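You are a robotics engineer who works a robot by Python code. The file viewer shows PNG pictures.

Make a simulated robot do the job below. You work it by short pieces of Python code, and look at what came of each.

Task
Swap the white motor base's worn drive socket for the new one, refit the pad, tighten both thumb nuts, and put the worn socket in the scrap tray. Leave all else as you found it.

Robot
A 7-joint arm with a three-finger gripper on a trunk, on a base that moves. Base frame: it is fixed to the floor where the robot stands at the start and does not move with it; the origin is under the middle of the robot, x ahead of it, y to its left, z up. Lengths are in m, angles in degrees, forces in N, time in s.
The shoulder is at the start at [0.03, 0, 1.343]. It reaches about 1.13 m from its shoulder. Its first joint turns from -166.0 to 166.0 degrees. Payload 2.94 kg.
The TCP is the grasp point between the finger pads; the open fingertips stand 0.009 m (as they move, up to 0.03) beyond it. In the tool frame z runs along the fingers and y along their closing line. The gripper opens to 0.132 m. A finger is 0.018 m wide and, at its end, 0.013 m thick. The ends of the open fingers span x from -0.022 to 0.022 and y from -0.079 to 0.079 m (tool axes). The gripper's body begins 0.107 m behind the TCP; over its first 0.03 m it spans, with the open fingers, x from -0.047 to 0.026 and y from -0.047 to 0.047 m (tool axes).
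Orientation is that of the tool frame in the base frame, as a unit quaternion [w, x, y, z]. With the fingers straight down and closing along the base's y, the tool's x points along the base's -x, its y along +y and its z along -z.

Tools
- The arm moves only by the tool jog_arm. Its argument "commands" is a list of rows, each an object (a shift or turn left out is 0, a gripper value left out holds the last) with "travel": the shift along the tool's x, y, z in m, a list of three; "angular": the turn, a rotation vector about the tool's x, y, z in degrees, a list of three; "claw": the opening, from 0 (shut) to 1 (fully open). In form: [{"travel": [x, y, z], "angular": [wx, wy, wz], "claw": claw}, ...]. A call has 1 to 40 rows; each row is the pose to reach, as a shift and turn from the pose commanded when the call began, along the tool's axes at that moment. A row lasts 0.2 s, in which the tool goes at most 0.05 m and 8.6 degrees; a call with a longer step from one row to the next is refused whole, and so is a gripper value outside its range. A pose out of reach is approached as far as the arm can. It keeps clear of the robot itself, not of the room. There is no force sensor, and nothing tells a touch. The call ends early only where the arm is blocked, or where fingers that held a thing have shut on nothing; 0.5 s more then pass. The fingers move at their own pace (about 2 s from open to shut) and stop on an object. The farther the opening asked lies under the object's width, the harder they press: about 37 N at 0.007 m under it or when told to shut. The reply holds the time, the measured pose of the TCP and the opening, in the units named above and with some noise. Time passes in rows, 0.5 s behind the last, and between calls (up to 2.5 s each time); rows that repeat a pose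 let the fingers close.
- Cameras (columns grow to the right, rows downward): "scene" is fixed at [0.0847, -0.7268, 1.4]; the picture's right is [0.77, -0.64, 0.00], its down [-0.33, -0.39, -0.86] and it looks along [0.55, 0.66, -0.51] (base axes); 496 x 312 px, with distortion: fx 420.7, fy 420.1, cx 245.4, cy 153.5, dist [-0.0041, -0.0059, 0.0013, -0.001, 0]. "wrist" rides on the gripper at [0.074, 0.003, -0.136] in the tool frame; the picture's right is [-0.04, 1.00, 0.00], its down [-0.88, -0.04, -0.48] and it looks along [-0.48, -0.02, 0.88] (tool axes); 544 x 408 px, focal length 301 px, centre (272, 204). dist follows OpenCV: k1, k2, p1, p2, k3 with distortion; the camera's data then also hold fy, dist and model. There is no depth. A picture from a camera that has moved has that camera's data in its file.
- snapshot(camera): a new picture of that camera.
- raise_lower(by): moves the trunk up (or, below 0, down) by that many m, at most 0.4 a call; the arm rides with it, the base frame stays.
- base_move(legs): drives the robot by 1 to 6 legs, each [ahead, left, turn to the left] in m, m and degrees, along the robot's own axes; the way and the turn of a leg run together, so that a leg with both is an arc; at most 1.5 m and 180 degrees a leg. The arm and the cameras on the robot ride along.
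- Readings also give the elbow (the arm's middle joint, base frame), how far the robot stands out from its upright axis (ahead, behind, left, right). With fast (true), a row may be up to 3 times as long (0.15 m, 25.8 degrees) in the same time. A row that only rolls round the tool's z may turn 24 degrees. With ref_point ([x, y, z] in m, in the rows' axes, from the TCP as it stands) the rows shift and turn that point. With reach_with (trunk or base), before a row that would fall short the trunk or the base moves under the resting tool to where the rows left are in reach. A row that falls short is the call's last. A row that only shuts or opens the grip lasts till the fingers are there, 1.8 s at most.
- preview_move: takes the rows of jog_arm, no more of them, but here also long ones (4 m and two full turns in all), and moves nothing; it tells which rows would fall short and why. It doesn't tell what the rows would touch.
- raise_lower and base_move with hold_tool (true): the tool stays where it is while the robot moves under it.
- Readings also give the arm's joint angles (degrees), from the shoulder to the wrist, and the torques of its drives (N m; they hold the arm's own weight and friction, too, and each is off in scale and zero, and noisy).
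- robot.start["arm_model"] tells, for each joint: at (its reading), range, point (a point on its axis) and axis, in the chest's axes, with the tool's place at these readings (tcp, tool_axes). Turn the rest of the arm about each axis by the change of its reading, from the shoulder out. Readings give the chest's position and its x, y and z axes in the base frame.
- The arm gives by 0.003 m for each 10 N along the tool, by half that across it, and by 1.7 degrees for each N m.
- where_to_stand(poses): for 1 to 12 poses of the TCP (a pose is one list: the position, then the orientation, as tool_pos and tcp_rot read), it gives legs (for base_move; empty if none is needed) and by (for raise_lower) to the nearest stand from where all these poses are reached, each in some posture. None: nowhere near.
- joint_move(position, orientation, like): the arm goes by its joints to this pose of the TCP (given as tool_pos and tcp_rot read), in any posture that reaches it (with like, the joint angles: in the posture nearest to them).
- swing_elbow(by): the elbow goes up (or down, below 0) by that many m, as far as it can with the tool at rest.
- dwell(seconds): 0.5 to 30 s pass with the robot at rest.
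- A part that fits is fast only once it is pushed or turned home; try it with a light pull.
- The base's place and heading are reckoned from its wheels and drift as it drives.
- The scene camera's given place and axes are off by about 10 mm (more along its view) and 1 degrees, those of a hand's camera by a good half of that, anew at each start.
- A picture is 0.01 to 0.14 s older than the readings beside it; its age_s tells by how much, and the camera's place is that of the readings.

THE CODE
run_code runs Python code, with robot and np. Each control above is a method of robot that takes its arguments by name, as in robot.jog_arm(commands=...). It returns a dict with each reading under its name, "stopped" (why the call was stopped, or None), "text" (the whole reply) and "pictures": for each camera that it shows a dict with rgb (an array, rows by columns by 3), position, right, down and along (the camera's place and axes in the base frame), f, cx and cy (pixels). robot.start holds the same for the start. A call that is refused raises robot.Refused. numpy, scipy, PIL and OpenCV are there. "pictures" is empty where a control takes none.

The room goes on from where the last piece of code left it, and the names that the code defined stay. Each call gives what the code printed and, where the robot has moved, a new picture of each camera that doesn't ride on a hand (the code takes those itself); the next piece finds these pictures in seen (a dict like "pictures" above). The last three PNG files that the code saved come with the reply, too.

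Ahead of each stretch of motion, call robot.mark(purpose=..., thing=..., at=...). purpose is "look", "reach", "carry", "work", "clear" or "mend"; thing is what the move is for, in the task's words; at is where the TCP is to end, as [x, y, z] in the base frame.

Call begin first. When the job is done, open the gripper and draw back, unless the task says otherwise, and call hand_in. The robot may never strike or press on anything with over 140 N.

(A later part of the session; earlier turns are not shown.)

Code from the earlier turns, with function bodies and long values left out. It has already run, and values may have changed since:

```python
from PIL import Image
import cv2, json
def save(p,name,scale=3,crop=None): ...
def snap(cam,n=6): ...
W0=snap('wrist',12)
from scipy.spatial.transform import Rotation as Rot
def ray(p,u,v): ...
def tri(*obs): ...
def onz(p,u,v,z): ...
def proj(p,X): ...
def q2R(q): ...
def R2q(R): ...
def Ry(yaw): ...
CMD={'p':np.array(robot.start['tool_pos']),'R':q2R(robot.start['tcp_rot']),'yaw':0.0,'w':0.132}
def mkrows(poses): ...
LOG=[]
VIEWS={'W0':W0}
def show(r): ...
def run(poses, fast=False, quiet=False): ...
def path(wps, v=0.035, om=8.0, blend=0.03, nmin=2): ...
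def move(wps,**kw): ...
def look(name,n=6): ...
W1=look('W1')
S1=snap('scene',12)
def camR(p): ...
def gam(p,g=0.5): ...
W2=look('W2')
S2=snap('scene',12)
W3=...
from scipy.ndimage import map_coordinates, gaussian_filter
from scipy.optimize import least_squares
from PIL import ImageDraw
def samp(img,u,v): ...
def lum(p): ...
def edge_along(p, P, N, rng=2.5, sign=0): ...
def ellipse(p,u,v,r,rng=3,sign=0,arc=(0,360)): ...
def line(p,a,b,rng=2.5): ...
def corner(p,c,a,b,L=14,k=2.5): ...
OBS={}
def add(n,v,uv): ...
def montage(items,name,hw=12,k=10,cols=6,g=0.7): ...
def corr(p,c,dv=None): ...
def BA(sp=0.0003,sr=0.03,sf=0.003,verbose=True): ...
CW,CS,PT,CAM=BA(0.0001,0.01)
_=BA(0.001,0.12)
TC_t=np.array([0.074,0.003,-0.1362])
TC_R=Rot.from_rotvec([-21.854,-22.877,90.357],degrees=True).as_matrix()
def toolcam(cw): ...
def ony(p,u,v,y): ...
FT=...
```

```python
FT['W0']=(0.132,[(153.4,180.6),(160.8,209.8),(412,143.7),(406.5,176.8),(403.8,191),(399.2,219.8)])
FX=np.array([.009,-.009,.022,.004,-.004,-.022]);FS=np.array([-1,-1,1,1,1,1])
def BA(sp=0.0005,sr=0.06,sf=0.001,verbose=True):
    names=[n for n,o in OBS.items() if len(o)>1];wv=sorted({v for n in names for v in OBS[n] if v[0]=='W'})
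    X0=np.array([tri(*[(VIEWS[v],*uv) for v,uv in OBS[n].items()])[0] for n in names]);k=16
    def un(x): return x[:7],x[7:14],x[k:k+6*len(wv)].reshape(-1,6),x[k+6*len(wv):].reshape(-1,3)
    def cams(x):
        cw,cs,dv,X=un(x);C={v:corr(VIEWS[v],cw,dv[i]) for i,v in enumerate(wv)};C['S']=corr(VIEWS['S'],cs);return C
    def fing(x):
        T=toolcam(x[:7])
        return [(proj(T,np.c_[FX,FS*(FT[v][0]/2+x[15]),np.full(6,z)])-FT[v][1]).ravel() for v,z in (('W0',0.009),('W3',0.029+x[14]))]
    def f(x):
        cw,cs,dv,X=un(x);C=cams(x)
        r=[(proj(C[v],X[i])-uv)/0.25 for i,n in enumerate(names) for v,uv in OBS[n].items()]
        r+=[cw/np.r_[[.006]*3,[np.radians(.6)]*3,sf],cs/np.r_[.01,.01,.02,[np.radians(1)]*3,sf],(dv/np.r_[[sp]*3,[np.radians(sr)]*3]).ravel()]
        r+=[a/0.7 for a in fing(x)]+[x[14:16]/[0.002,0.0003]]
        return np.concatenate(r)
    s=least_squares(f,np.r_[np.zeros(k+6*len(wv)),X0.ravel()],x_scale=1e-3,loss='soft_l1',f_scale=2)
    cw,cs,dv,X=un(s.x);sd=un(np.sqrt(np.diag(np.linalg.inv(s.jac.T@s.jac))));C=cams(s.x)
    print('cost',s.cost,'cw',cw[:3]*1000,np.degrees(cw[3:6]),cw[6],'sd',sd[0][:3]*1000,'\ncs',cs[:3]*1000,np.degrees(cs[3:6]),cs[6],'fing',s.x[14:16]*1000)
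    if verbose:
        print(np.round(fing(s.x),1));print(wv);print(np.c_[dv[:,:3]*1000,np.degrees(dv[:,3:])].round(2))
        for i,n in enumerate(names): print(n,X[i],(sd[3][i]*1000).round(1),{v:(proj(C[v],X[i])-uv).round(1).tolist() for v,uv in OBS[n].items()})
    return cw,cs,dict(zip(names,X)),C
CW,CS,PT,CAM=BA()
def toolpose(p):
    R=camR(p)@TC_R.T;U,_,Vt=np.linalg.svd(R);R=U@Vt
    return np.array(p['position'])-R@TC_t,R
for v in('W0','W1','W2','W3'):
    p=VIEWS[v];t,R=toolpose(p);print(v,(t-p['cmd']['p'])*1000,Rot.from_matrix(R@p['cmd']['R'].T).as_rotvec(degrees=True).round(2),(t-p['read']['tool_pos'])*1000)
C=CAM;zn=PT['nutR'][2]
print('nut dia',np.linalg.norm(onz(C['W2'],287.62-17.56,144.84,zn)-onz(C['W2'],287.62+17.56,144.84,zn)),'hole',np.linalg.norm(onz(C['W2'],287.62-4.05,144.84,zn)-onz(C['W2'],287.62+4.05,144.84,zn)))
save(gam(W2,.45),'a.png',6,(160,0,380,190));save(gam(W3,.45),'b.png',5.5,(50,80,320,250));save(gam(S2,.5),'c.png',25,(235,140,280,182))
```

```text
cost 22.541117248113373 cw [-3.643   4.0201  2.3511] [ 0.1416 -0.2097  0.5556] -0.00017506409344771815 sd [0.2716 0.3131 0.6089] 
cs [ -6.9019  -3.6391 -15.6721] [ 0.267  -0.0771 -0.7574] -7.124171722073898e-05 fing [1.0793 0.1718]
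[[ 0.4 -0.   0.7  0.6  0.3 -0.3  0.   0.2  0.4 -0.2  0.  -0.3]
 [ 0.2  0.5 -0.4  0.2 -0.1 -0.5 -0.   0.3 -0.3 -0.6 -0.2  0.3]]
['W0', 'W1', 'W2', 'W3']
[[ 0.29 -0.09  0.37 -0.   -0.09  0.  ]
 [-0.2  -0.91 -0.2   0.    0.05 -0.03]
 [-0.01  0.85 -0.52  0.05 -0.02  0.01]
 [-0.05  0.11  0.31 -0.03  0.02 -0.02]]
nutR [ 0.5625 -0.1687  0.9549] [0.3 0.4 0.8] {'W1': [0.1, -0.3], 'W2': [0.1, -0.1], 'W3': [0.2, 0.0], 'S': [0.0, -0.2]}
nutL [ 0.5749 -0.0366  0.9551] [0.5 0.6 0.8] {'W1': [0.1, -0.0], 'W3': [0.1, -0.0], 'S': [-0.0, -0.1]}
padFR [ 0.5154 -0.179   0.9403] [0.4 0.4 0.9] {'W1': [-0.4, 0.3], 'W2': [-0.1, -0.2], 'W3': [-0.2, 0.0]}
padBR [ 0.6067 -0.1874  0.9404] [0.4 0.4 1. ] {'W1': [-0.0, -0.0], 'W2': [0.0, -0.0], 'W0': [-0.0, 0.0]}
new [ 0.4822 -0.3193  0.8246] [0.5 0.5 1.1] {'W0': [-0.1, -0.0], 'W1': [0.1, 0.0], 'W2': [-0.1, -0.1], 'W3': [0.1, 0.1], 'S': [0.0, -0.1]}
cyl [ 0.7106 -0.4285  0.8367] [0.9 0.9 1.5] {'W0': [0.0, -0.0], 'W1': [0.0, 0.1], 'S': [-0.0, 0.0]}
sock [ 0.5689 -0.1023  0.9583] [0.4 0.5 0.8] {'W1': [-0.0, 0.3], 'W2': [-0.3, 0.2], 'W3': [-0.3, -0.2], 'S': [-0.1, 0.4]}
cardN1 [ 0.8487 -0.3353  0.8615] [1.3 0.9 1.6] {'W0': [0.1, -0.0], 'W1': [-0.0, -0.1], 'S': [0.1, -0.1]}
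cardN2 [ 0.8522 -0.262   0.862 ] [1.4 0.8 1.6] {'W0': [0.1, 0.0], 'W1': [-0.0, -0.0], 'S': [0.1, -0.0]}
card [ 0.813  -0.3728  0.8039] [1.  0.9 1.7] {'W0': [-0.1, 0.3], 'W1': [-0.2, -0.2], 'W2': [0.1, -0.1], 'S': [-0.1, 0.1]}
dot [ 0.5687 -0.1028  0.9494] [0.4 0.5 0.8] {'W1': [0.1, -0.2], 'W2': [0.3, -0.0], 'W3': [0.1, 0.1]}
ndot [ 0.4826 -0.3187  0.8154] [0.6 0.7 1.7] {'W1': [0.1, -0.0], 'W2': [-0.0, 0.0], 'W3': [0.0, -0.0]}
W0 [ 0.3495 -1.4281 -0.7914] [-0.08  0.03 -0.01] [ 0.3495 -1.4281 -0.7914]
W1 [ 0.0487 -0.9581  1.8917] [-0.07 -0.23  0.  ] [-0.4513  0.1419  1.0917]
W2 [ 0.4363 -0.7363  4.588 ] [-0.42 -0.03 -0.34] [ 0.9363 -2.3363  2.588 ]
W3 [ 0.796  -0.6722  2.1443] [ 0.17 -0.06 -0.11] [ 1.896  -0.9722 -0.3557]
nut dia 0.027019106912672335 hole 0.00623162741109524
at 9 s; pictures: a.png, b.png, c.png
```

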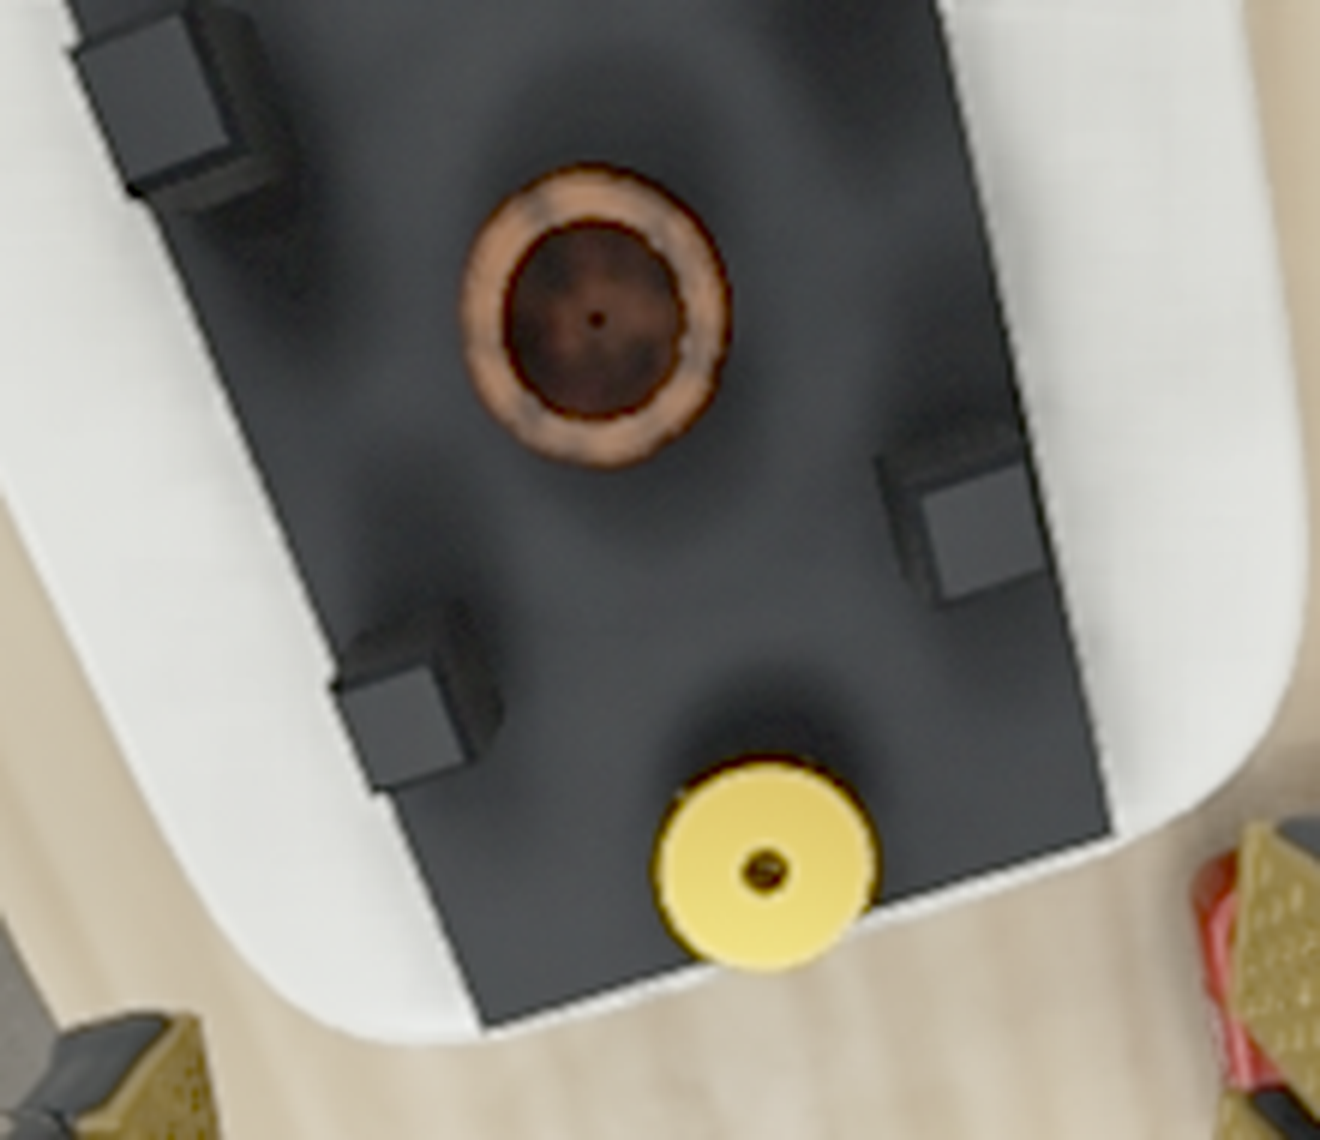

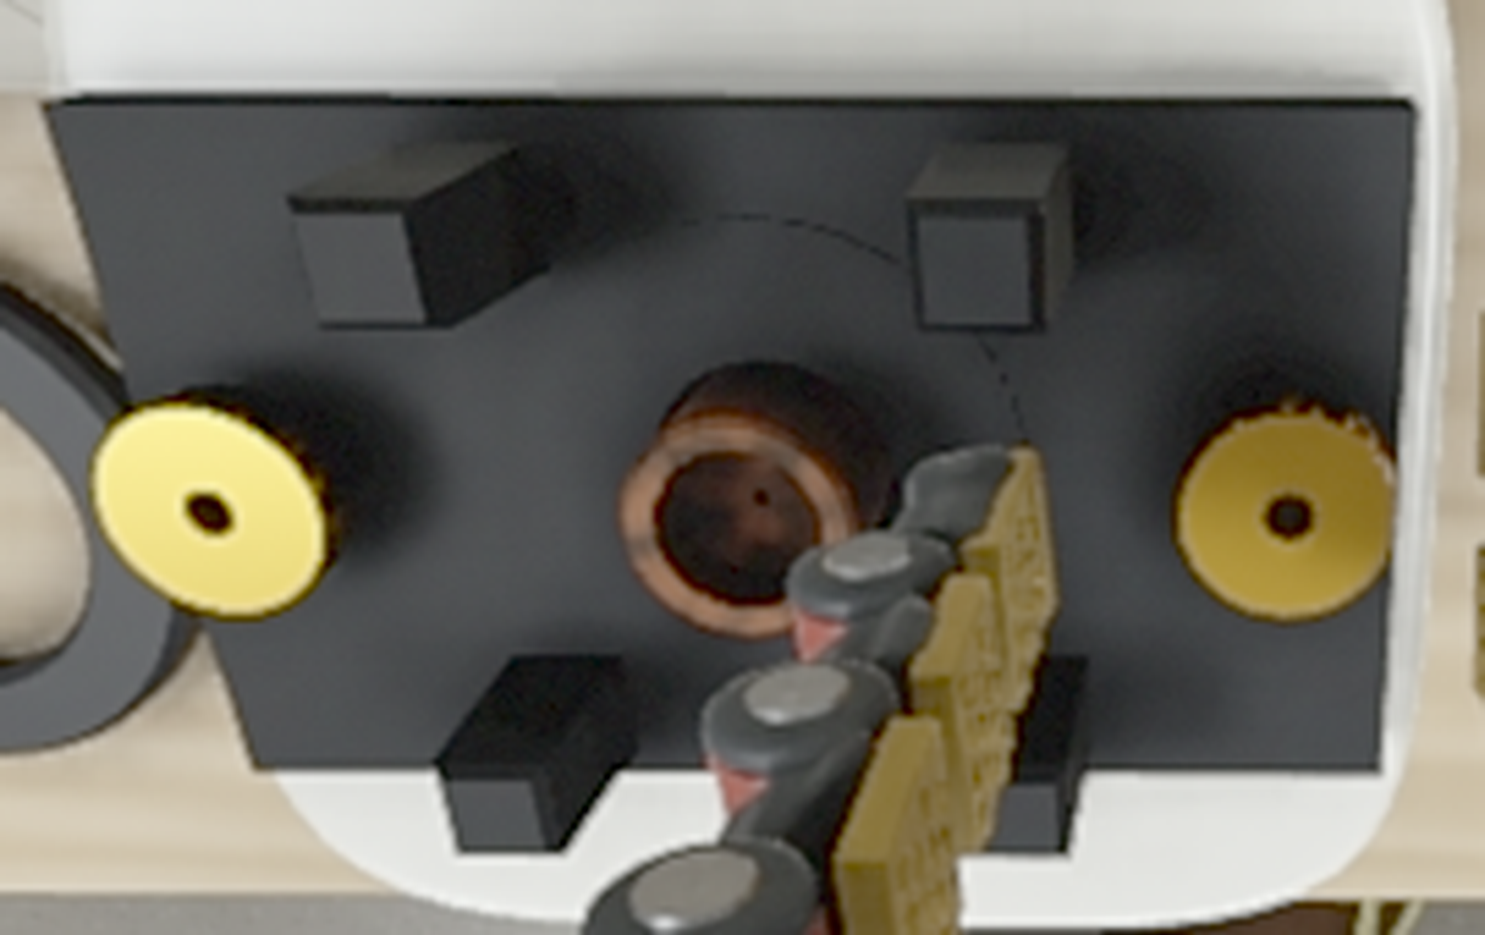

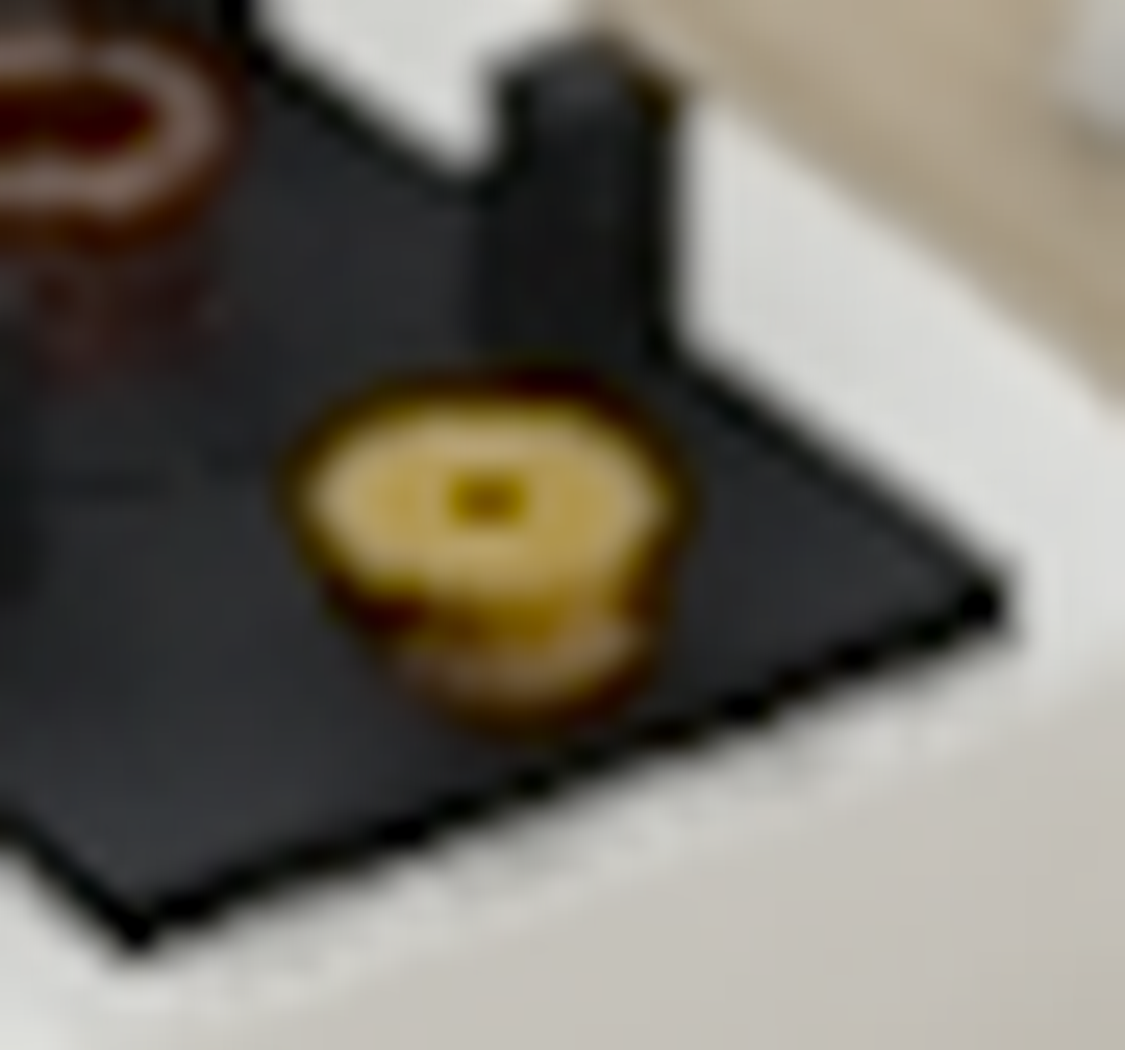

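```python
p=snap('wrist',3);t,R=toolpose(p);print((t-CMD['p'])*1000,Rot.from_matrix(R@CMD['R'].T).as_rotvec(degrees=True).round(2),ellipse(p,284.4,174.1,4.3,2,1))
print([ (l['chest position'],l['robot x, y, heading']) for l in LOG])
ctr=(PT['nutR']+PT['nutL'])/2;ey=PT['nutL']-PT['nutR'];ey[2]=0;print('spacing',np.linalg.norm(ey));ey/=np.linalg.norm(ey);ex=np.array([ey[1],-ey[0],0])
print('pad yaw',np.degrees(np.arctan2(ex[1],ex[0])))
def loc(X): d=X-ctr;return np.array([d@ex,d@ey,X[2]])*1000
a=lambda x,y:(C['W2'],160+x/6,y/6);b=lambda x,y:(C['W3'],50+x/5.5,80+y/5.5)
for o in [(a(945,603),b(1030,325)),(a(918,490),b(920,325)),(a(1022,458),b(915,213)),(a(1047,570),b(1030,213)),(a(373,793),b(1066,853)),(a(72,52),b(458,852))]:
    X,e=tri(*o);print(loc(X),e)
for n in('padFR','padBR','sock','dot'): print(n,loc(PT[n]))
print(loc(onz(C['W3'],*OBS['padFL']['W3'],.9403)),loc(onz(C['W1'],*OBS['padBL']['W1'],.9403)))
print('post foot',[loc(onz(*b(*q),.9403)) for q in [(950,143),(1066,143),(1072,268),(512,656),(622,656),(1087,657)]])
print('sock dia',np.linalg.norm(onz(*a(460,316),.958)-onz(*a(730,316),.958)))
```

```text
[ 0.796  -0.6722  2.1443] [ 0.17 -0.06 -0.11] (array([284.4116, 174.1309]), (8.63, 9.47), 0.09, 72)
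[([0.0062, -0.0015, 1.3418], [-0.0042, 0.0017, 0.1]), ([0.0065, -0.0, 1.3404], [-0.0042, 0.0017, 0.1]), ([0.0067, -0.0001, 1.3404], [-0.0042, 0.0017, 0.1])]
spacing 0.13270615561431962
pad yaw -5.397058113425574
[ 28.4671 -37.6996 971.2599] [0.0002955610607729144, 0.0002955610607728744]
[ 28.3926 -25.7262 970.6009] [4.210987179066048e-05, 4.210987179071662e-05]
[ 39.9406 -26.1068 969.9572] [0.00011551522004092066, 0.00011551522004081957]
[ 40.0348 -38.0814 970.2894] [0.0001675943814852748, 0.00016759438148530073]
[-40.6986 -38.4273 968.3233] [0.0002047749118836568, 0.00020477491188370758]
[-40.5219  38.7155 968.9491] [0.0001786608057384745, 0.00017866080573846708]
padFR [-45.8354 -80.9411 940.2894]
padBR [ 45.759  -80.7938 940.4281]
sock [  0.1579   0.4431 958.3194]
dot [  0.0071  -0.0679 949.3756]
[-46.3175  81.5661 940.3   ] [ 46.0135  81.4211 940.3   ]
post foot [array([ 41.7007, -25.423 , 940.3   ]), array([ 41.7642, -39.201 , 940.3   ]), array([ 26.9163, -39.3444, 940.3   ]), array([-27.1972,  40.2531, 940.3   ]), array([-27.1168,  25.013 , 940.3   ]), array([-26.933, -39.356, 940.3  ])]
sock dia 0.02964782582481127
at 9 s; pictures: none, as the robot has not moved
```

```python
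T=toolcam(CW)
def ortho(p,P0,e1,e2,n1,n2,res,g=0.6):
    A,B=np.meshgrid(np.arange(n1)*res,np.arange(n2)*res)
    X=np.array(P0)+A[...,None]*np.array(e1)+B[...,None]*np.array(e2)
    uv=proj(p,X);return (255*(np.clip(samp(np.asarray(p['rgb'],float),uv[...,0],uv[...,1]),0,255)/255)**g).astype(np.uint8)
def grid(im,x0,y0,ppm,step=5,sx=1,sy=1):
    im=Image.fromarray(im);D=ImageDraw.Draw(im,'RGBA')
    for i in np.arange(0,im.width/ppm,step): D.line([i*ppm,0,i*ppm,im.height],fill=(0,255,255,60));D.text((i*ppm+2,2),str(round(x0+sx*i)),fill='cyan')
    for i in np.arange(0,im.height/ppm,step): D.line([0,i*ppm,im.width,i*ppm],fill=(0,255,255,60));D.text((2,i*ppm+2),str(round(y0+sy*i)),fill='cyan')
    return im
T['rgb']=W2['rgb']
grid(ortho(T,[0.022,0.0483-0.01,-0.05],[0,1,0],[0,0,1],500,900,1e-4),-10,-50,10).save('a.png')
T['rgb']=W3['rgb']
grid(ortho(T,[0.022,0.0231-0.01,-0.05],[0,1,0],[0,0,1],500,900,1e-4),-10,-50,10).save('b.png')
```

```text
at 9 s; pictures: a.png, b.png
```

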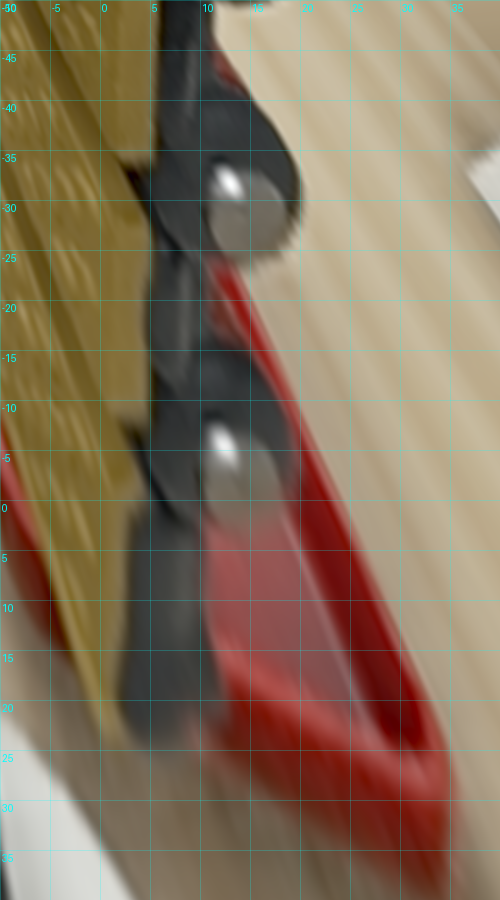

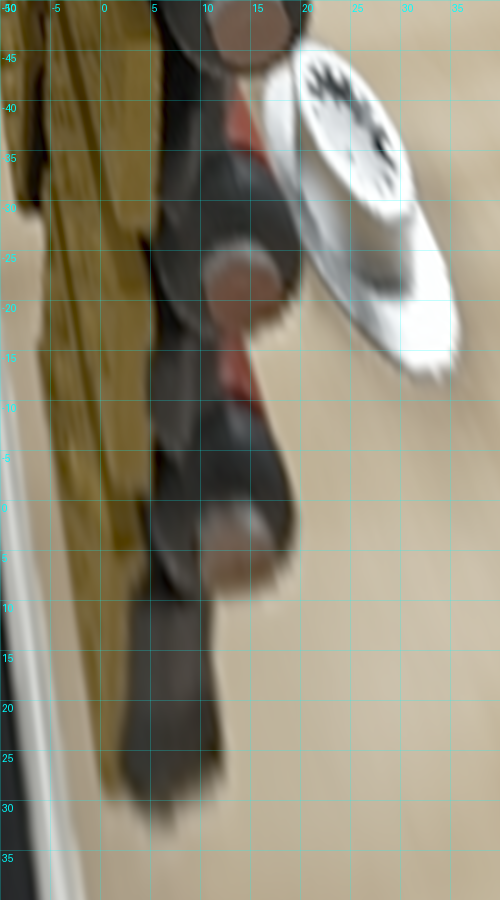

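```python
NV=[10]
def cam(n=5,name=None):
    p=snap('wrist',n);p['cmd']=dict(CMD);p['read']=LOG[-1]
    NV[0]+=1;name=name or 'W%d'%NV[0];VIEWS[name]=p
    t,R=toolpose(p);c=corr(p,CW);c['t']=t;c['Rt']=R;c['name']=name
    print(name,'tool',t,'-cmd mm',((t-CMD['p'])*1000).round(1),'rot',Rot.from_matrix(R@CMD['R'].T).as_rotvec(degrees=True).round(2))
    return c
def scam(n=10): return corr(snap('scene',n),CS)
def tcam(c):
    T=toolcam(CW);T['rgb']=c['rgb'];return T
NR=PT['nutR'].copy();NL=PT['nutL'].copy()
robot.mark(purpose='reach',thing='right thumb nut',at=[NR[0],NR[1],0.977])
r=move([([0.562,-0.168,0.992],None,None),([0.562,-0.168,0.975],None,0.037)],v=0.012,blend=0.008)
c=cam();s=scam()
uv=proj(c,NR);print(uv);e=ellipse(c,*uv,5,2.5,1);print(e)
X=onz(c,*e[0],NR[2]);print('nut world',X,'tool',c['Rt'].T@(X-c['t'])*1000)
save(gam(c,.6),'w.png',4,(150,90,420,300));save(gam(s,.6),'s.png',10,(205,110,295,190))
```

```text
t 10.3 stop None pos [ 0.5627 -0.1665  0.9773] err mm [0.7 1.5 2.3] rot err [ 0.11 -0.12  0.05] w 0.0372
  q [17.5, 29.0, 35.2, 88.9, 0.2, 26.4, 164.3] tau [0.16, -28.84, -20.18, -8.19, -0.06, -0.03, 0.07]
W11 tool [ 0.5632 -0.1667  0.9762] -cmd mm [1.2 1.3 1.2] rot [-0.03 -0.08 -0.01]
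[283.4316 181.6556]
(array([280.6992, 182.4635]), (10.1, 11.01), 0.23, 61)
nut world [ 0.5621 -0.1672  0.9549] tool [-1.165   0.496  21.3086]
at 10 s; pictures: scene, w.png, s.png
```

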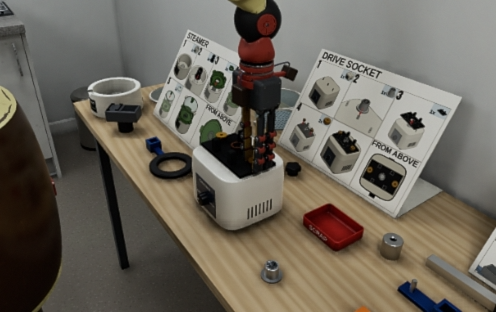

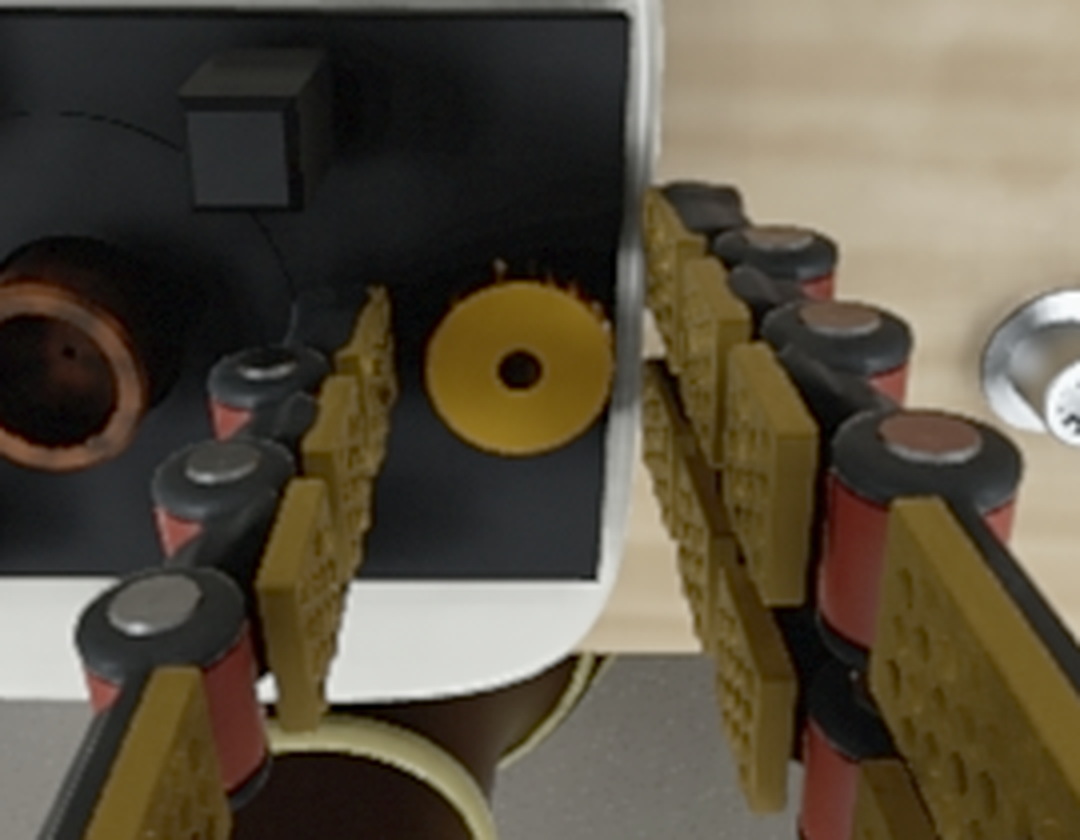

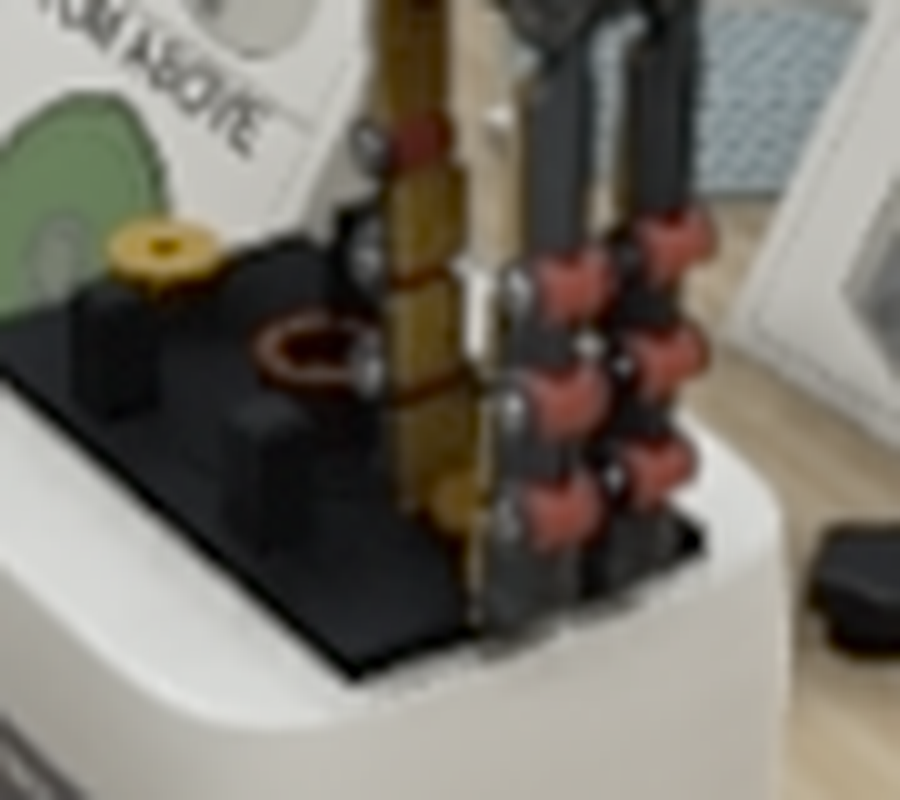

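```python
def circ(p,X0,rs,signs,free='xyz',rng=2.5,arcs=None,dz=None,its=3):
    # concentric horizontal circles; fits the centre (and a radius offset if 'r' in free)
    X=np.array(X0,float).copy();dr=0.
    for it in range(its):
        Q=[];
        for j,(r_,sg) in enumerate(zip(rs,signs)):
            a=np.radians(np.linspace(*(arcs[j] if arcs else (0,360)),60,endpoint=False));U=np.c_[np.cos(a),np.sin(a),0*a];o=np.array([0,0,dz[j] if dz else 0])
            P=proj(p,X+o+(r_+dr)*U);Tn=proj(p,X+o+(r_+dr)*np.c_[np.cos(a+.01),np.sin(a+.01),0*a])-P
            N=np.c_[Tn[:,1],-Tn[:,0]];N/=np.linalg.norm(N,axis=1)[:,None];N*=np.sign((N*(P-proj(p,X+o))).sum(1))[:,None]
            off,st=edge_along(p,P,N,rng if it==0 else 1.5,sg);ok=st>0.35*np.percentile(st,70)
            Q.append((U[ok],r_,o,(P+N*off[:,None])[ok],N[ok]))
        idx=[i for i,ch in enumerate('xyzr') if ch in free]
        def f(x):
            d=np.zeros(4);d[idx]=x
            return np.concatenate([((proj(p,X+o+d[:3]+(r_+dr+d[3])*U)-q)*N).sum(1) for U,r_,o,q,N in Q])
        s_=least_squares(f,np.zeros(len(idx)),x_scale=1e-3,loss='cauchy',f_scale=0.2);d=np.zeros(4);d[idx]=s_.x;X+=d[:3];dr+=d[3]
    return X,dr,float(np.median(np.abs(s_.fun))),len(s_.fun)
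for v,N_ in(('W1',NR),('W2',NR),('W3',NR),('W1',NL),('W3',NL)): print(v,circ(CAM[v],N_,[.0135],[-1],'xyr'))
print(circ(tcam(c),[-.001,.0005,.0213],[.0135],[-1]))
def roll(y1,dz=0,dxy=(0,0),om=22):
    y0=CMD['yaw'];T=abs(y1-y0)/om;n=int(np.ceil(T))
    while True:
        k=np.arange(n);sp=np.minimum(1,np.minimum(k+1,n-k)/2.5)
        if sp.sum()>=T: break
        n+=1
    return [(CMD['p']+np.r_[dxy,dz]*s_,y0+(y1-y0)*s_,None) for s_ in np.cumsum(sp)/sp.sum()]
robot.mark(purpose='work',thing='right thumb nut',at=[NR[0],NR[1],0.978])
P=np.array([0.5612,-0.1684,0.975])
r=run([(P,-182,0.031),(P,-182,0.019),(P,-182,0.019)])
c=cam();print(circ(tcam(c),[0,0,.0213],[.0135],[-1]),ellipse(c,280,181,5.2,2.5,1));save(gam(c,.6),'a.png',4,(150,90,420,300))
```

```text
W1 (array([ 0.5627, -0.1689,  0.9549]), np.float64(-6.324876427396803e-05), 0.01719971247702426, 51)
W2 (array([ 0.5624, -0.1688,  0.9549]), np.float64(-0.00011865562551742954), 0.10082919850376731, 58)
W3 (array([ 0.5624, -0.1686,  0.9549]), np.float64(-0.0001992915267302487), 0.10008043708280835, 52)
W1 (array([ 0.575 , -0.0367,  0.9551]), np.float64(-0.0001295807709967586), 0.1025378603955853, 59)
W3 (array([ 0.5749, -0.0366,  0.9551]), np.float64(-9.992080334047042e-05), 0.10300846690888593, 60)
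(array([-0.0028,  0.0001,  0.0244]), np.float64(0.0), 0.0961263827324267, 59)
t 12.1 stop None pos [ 0.5618 -0.1666  0.9757] err mm [0.6 1.8 0.7] rot err [ 0.11 -0.12  0.05] w 0.025
  q [17.6, 28.9, 35.2, 89.1, 0.4, 26.4, 164.0] tau [0.49, -28.59, -19.55, -8.13, -0.28, 0.08, 0.07]
W12 tool [ 0.5621 -0.1682  0.9778] -cmd mm [0.9 0.2 2.8] rot [0.05 0.01 0.02]
(array([-0.0022,  0.0005,  0.0255]), np.float64(0.0), 0.10463482421360924, 51) (array([280.5077, 180.9961]), (10.27, 11.25), 0.08, 72)
at 12 s; pictures: scene, a.png
```

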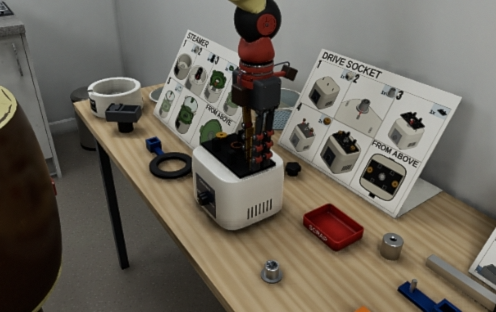

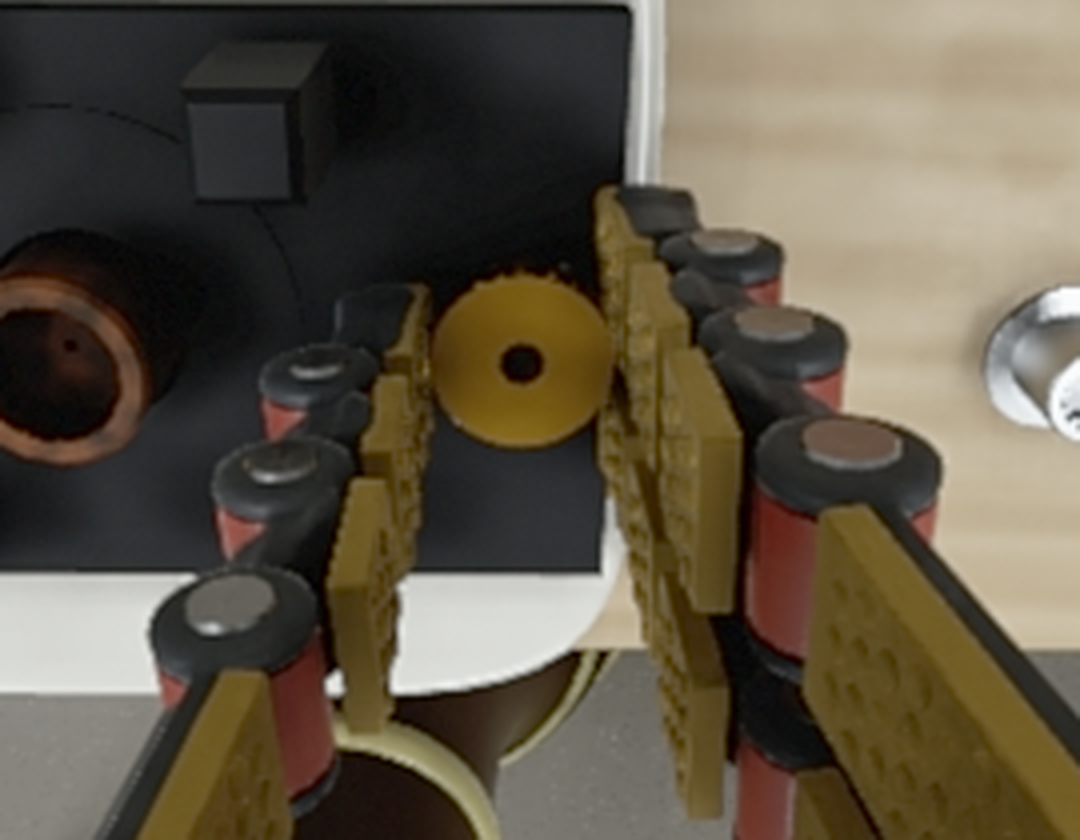

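```python
def pnp(c,pairs,sp=0.002,sr=0.08,sig=0.25):
    # refine the pose of a wrist picture from known world points
    def mk(x):
        q=dict(c);dR=Rot.from_rotvec(x[3:]).as_matrix();q['position']=c['t']+dR@(c['position']-c['t'])+x[:3]
        q['right'],q['down'],q['along']=(dR@camR(c)).T;q['t']=c['t']+x[:3];q['Rt']=dR@c['Rt'];return q
    f=lambda x:np.concatenate([(proj(mk(x),X)-uv)/sig for X,uv in pairs]+[x[:3]/sp,x[3:]/np.radians(sr)])
    s_=least_squares(f,np.zeros(6),x_scale=1e-3);q=mk(s_.x)
    print('pnp tool',q['t'],'-cmd',((q['t']-c['cmd']['p'])*1000).round(1),'res',(s_.fun[:-6]*sig).round(1));return q
def intool(c,X): return c['Rt'].T@(np.array(X)-c['t'])*1000
def darkdot(c,uv,r=3):
    t=np.arange(-r,r+.01,.1);U,V=np.meshgrid(uv[0]+t,uv[1]+t);Y=gaussian_filter(samp(np.asarray(c['rgb'],float),U,V)[...,0],6)
    k=np.unravel_index(Y.argmin(),Y.shape);return np.array([U[k],V[k]])
c2=pnp(c,[(NR,ellipse(c,280,181,5.2,2.5,1)[0]),(PT['dot'],darkdot(c,proj(c,PT['dot']))),(PT['padFR'],corner(c,(300.3,233.3),(270,233.3),(301,215),k=1)+[-.2,-.3])])
print(intool(c2,NR))
try: r=run(roll(148,0.0015))
except robot.Refused as e:
    print(e); r=run(roll(148,0.0015),fast=True)
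c=cam();s=scam();print(ellipse(c,280,181,5.2,2.5,1))
save(gam(c,.6),'w.png',2.5);save(gam(s,.6),'s.png',10,(185,110,295,190))
```

```text
pnp tool [ 0.5631 -0.1683  0.977 ] -cmd [1.9 0.1 2. ] res [ 0.  -0.   0.  -0.  -0.1  0.1]
[-0.5949  0.4485 22.1322]
t 15.9 stop None pos [ 0.5614 -0.1656  0.977 ] err mm [0.2 2.8 0.5] rot err [ 0.    0.   -0.05] w 0.025
  q [17.6, 28.1, 36.4, 88.4, 0.3, 26.7, -165.9] tau [2.53, -30.68, -21.38, -8.72, -0.74, 0.58, 0.23]
W13 tool [ 0.5621 -0.1678  0.9777] -cmd mm [0.9 0.6 1.2] rot [-0.03  0.01  0.04]
(array([280.5287, 180.9414]), (10.16, 11.02), 0.08, 72)
at 16 s; pictures: scene, w.png, s.png
```

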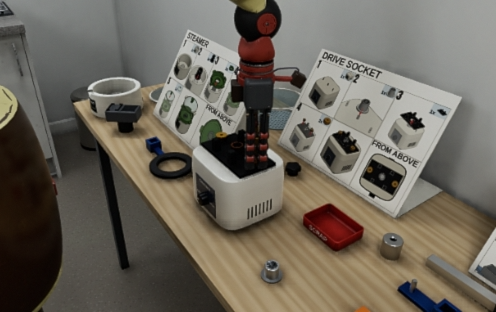

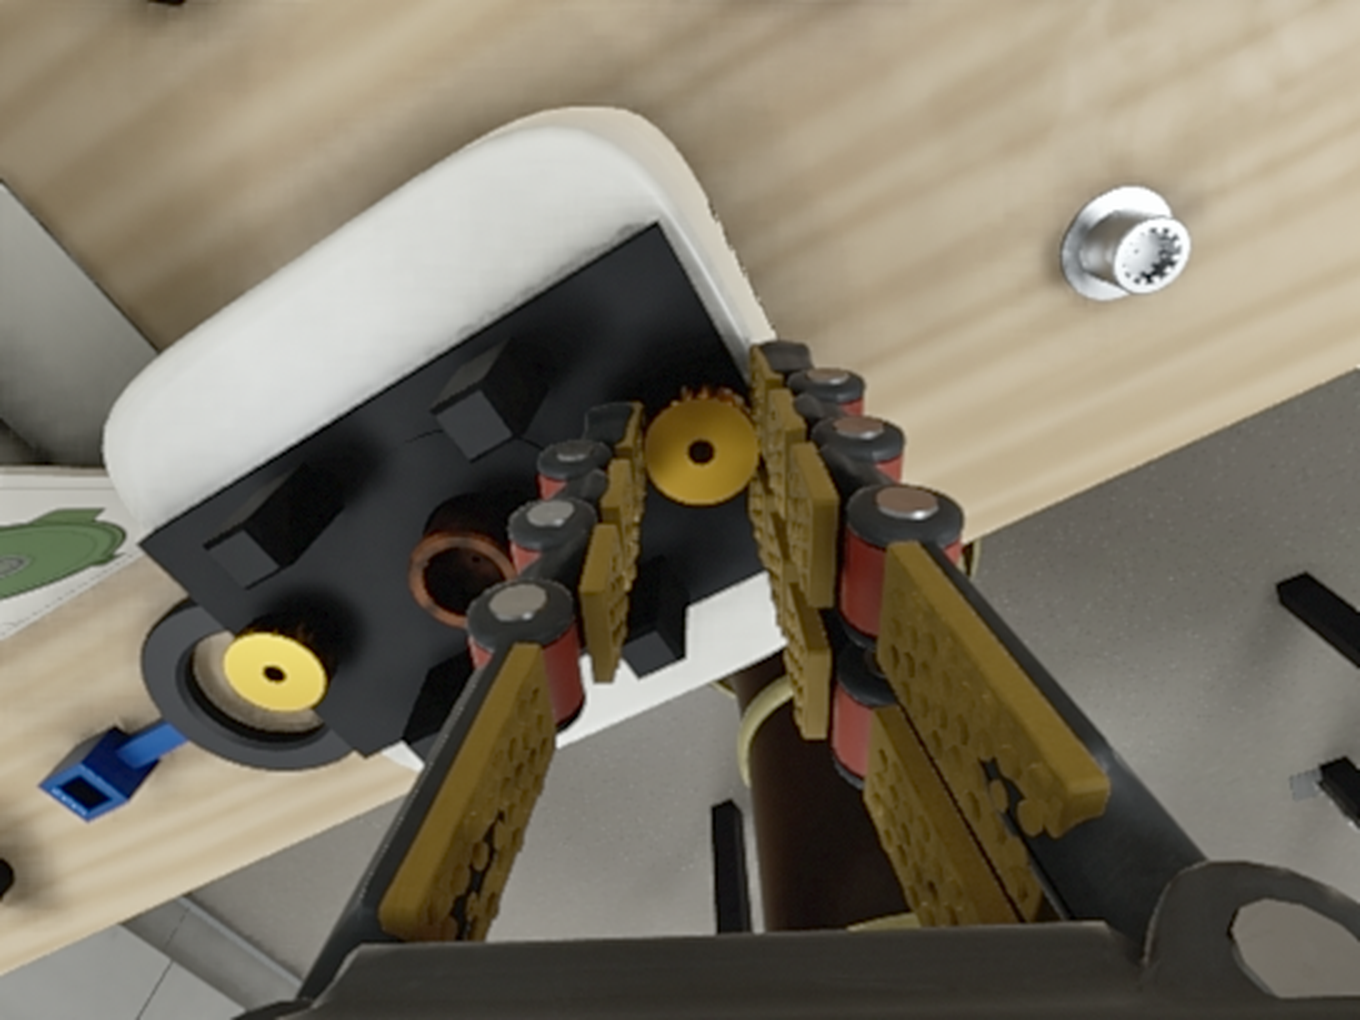

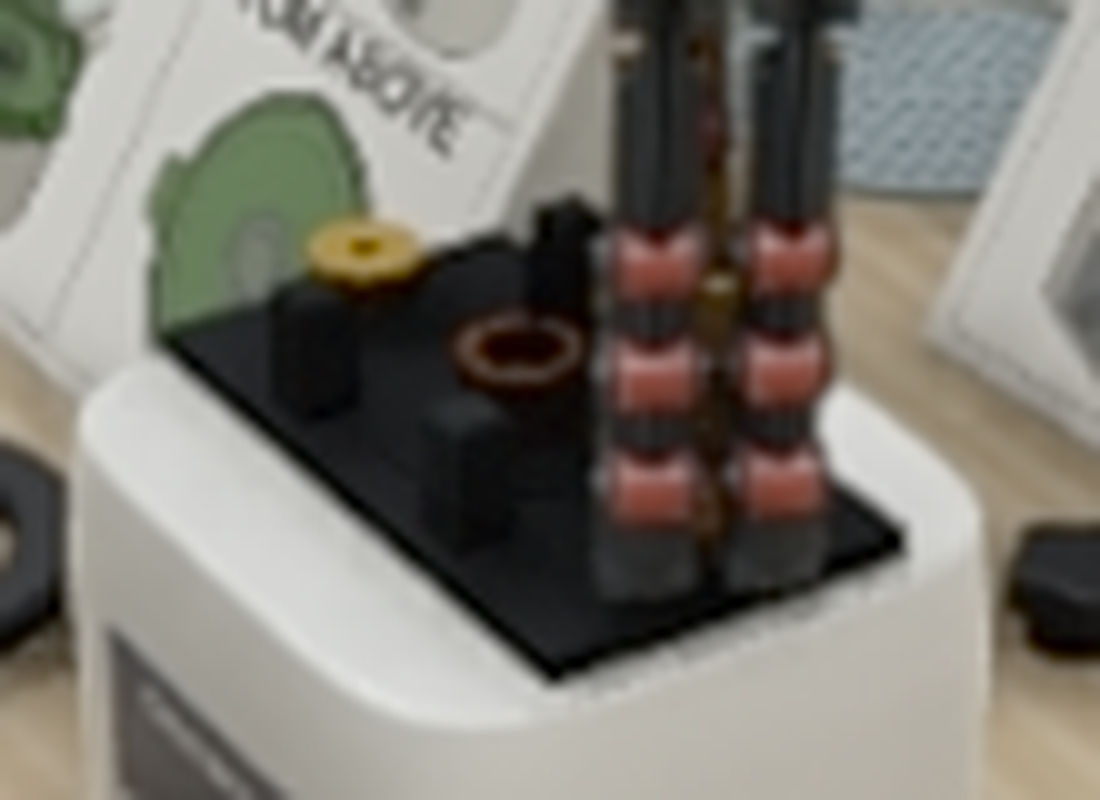

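```python
def W_(x,y,z): return np.r_[(ctr+ex*x/1000+ey*y/1000)[:2],z]
def hole(c,X):
    uv=proj(c,X);d=(np.array(X)-c['position'])@c['along'];return ellipse(c,*uv,300*.003/d*0.95,3.0,1)[0]
def padedges(z=0.9403,hx=46.0,hy=81.2):
    return [(W_(-hx,-hy,z),W_(-hx,hy,z),-ex),(W_(hx,-hy,z),W_(hx,hy,z),ex),(W_(-hx,-hy,z),W_(hx,-hy,z),-ey),(W_(-hx,hy,z),W_(hx,hy,z),ey)]
pairs=[(NL,hole(c,NL)),(PT['dot'],darkdot(c,proj(c,PT['dot']))),(PT['ndot'],darkdot(c,proj(c,PT['ndot']),2))]
c2=pnp(c,pairs)
montage([(str(i),c,uv) for i,(X,uv) in enumerate(pairs)],'m.png',cols=3)
print(c2['t']+c2['Rt']@np.array([-.0006,.00045,.0221]))
# model for forces from joint torques
AM=robot.start['arm_model']
def jac(q):
    pts=np.array(AM['point'],float);ax=np.array(AM['axis'],float);tcp=np.array(AM['tcp'],float)
    for i in range(7):
        R=Rot.from_rotvec(ax[i]*np.radians(q[i]-AM['at'][i])).as_matrix()
        pts[i+1:]=(pts[i+1:]-pts[i])@R.T+pts[i];ax[i+1:]=ax[i+1:]@R.T;tcp=R@(tcp-pts[i])+pts[i]
    tip=tcp+[0,0,-.025]
    return np.array([np.r_[np.cross(ax[i],tip-pts[i]),ax[i]] for i in range(7)])
print(jac(r['joint angles']))
def force(r,r0):
    J=jac(r['joint angles'])[:6,:3];d=np.array(r['joint torques'])-r0['joint torques'];w=1/np.array([.5,1,.6,.4,.15,.15])
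    return -np.linalg.lstsq(J*w[:,None],d[:6]*w,rcond=None)[0].round(1)
print([force(l,LOG[3]) for l in LOG[3:]])
```

```text
pnp tool [ 0.5633 -0.1683  0.9775] -cmd [2.1 0.1 1. ] res [-0.2  0.   0.1 -0.2  0.   0.2]
[ 0.5625 -0.1683  0.9554]
[[-0.1663 -0.5263  0.0007  0.0026 -0.0022 -1.    ]
 [-0.366   0.1153 -0.553   0.3023  0.9532 -0.0013]
 [-0.5543  0.1752 -0.4484  0.3023  0.9532 -0.0013]
 [-0.6109  0.1934 -0.2288  0.3023  0.9532 -0.0013]
 [ 0.0404  0.1256  0.0001  0.4366 -0.1397 -0.8887]
 [-0.2789  0.0899 -0.0027  0.3068  0.9518  0.0012]
 [ 0.      0.0004 -0.      0.0101 -0.002  -1.    ]]
[array([-0., -0., -0.]), array([0.6, 0.9, 0.4]), array([ 3.2,  3.8, -5.6])]
at 16 s; pictures: m.png
```

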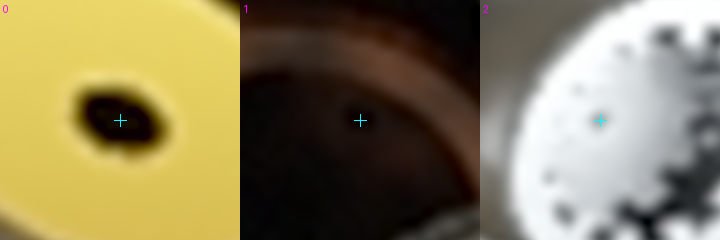

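```python
def rollrows(p0,y0,p1,y1,om=23.5):
    T=abs(y1-y0)/om;n=int(np.ceil(T))
    while True:
        k=np.arange(n);sp=np.minimum(1,np.minimum(k+1,n-k)/2.5)
        if sp.sum()>=T: break
        n+=1
    return [(np.array(p0)+(np.array(p1)-p0)*s_,y0+(y1-y0)*s_,None) for s_ in np.cumsum(sp)/sp.sum()]
def cycle(pg,yg,pe,ye,grip=0.019,op=0.032):
    P=[(CMD['p'],CMD['yaw'],op)]+rollrows(CMD['p'],CMD['yaw'],pg,yg)+[(np.array(pg),yg,grip)]+rollrows(np.array(pg),yg,pe,ye)
    return run(P)
def checkR():
    c=cam();pairs=[(NL,hole(c,NL)),(PT['dot'],darkdot(c,proj(c,PT['dot']))),(PT['ndot'],darkdot(c,proj(c,PT['ndot']),2))]
    c2=pnp(c,pairs);uv=ellipse(c,280,181,5.2,3,1)[0];o,d=ray(c2,*uv);k=(NR[:2]-o[:2])@d[:2]/(d[:2]@d[:2])
    print('nut px',uv,'at',o+k*d,'F',force(LOG[-1],LOG[3]));return c2
XY=[0.5614,-0.1682]
r=cycle(XY+[0.9757],-186,XY+[0.9780],151)
c=checkR();save(gam(c,.6),'w.png',4,(150,90,420,300))
```

```text
t 24.5 stop None pos [ 0.5612 -0.1645  0.9779] err mm [-0.2  3.7 -0.1] rot err [ 0.08 -0.14  0.29] w 0.0255
  q [17.6, 27.3, 38.0, 87.2, 0.5, 27.2, -169.3] tau [0.27, -29.03, -20.49, -8.31, -0.37, -0.05, 0.11]
W14 tool [ 0.5617 -0.1672  0.9787] -cmd mm [0.3 1.  0.7] rot [0.15 0.01 0.28]
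pnp tool [ 0.5629 -0.1688  0.9783] -cmd [ 1.5 -0.6  0.3] res [-0.   0.3  0.1 -0.3 -0.1  0. ]
nut px [280.2212 180.4493] at [ 0.5624 -0.1688  0.956 ] F [ 0.3  1.  -0.5]
at 25 s; pictures: scene, w.png
```

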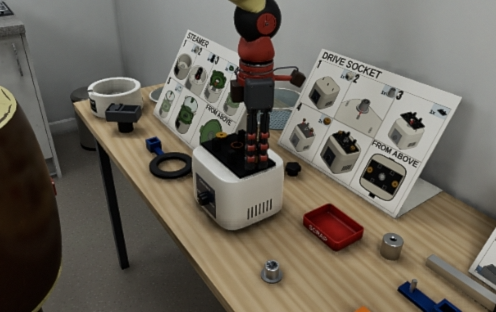

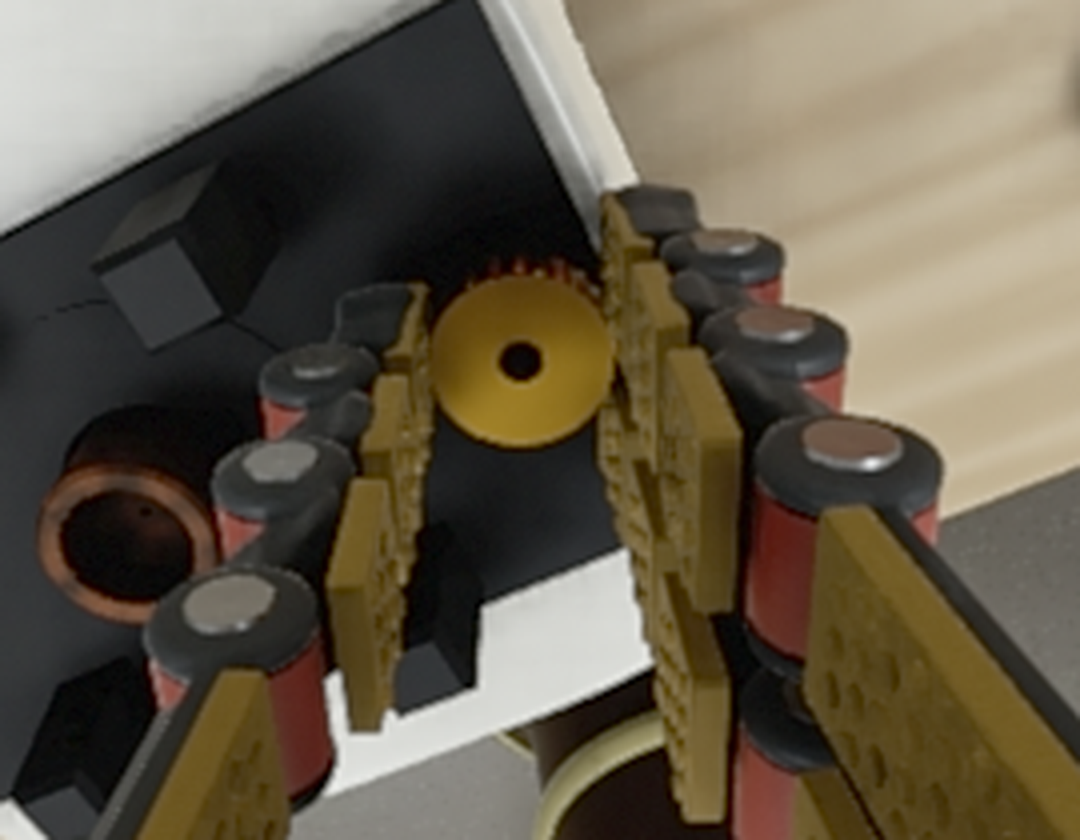

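```python
r=move([(XY+[0.981],None,None)],v=0.003)
c=checkR();save(gam(c,.6),'w.png',4,(150,90,420,300))
```

```text
t 25.2 stop None pos [ 0.5612 -0.1645  0.9779] err mm [-0.2  3.7 -3.1] rot err [ 0.08 -0.14  0.15] w 0.0255
  q [17.6, 27.1, 38.0, 87.4, 0.5, 27.1, -169.3] tau [1.37, -32.94, -22.68, -9.11, -0.22, 0.67, 0.12]
W15 tool [ 0.5617 -0.1672  0.9787] -cmd mm [ 0.3  1.  -2.3] rot [0.15 0.03 0.17]
pnp tool [ 0.5628 -0.1691  0.9783] -cmd [ 1.4 -0.9 -2.7] res [-0.3  0.3  0.4 -0.3 -0.2  0. ]
nut px [280.2194 180.4545] at [ 0.5623 -0.1691  0.9559] F [ 2.8  1.  -9.2]
at 25 s; pictures: scene, w.png
```

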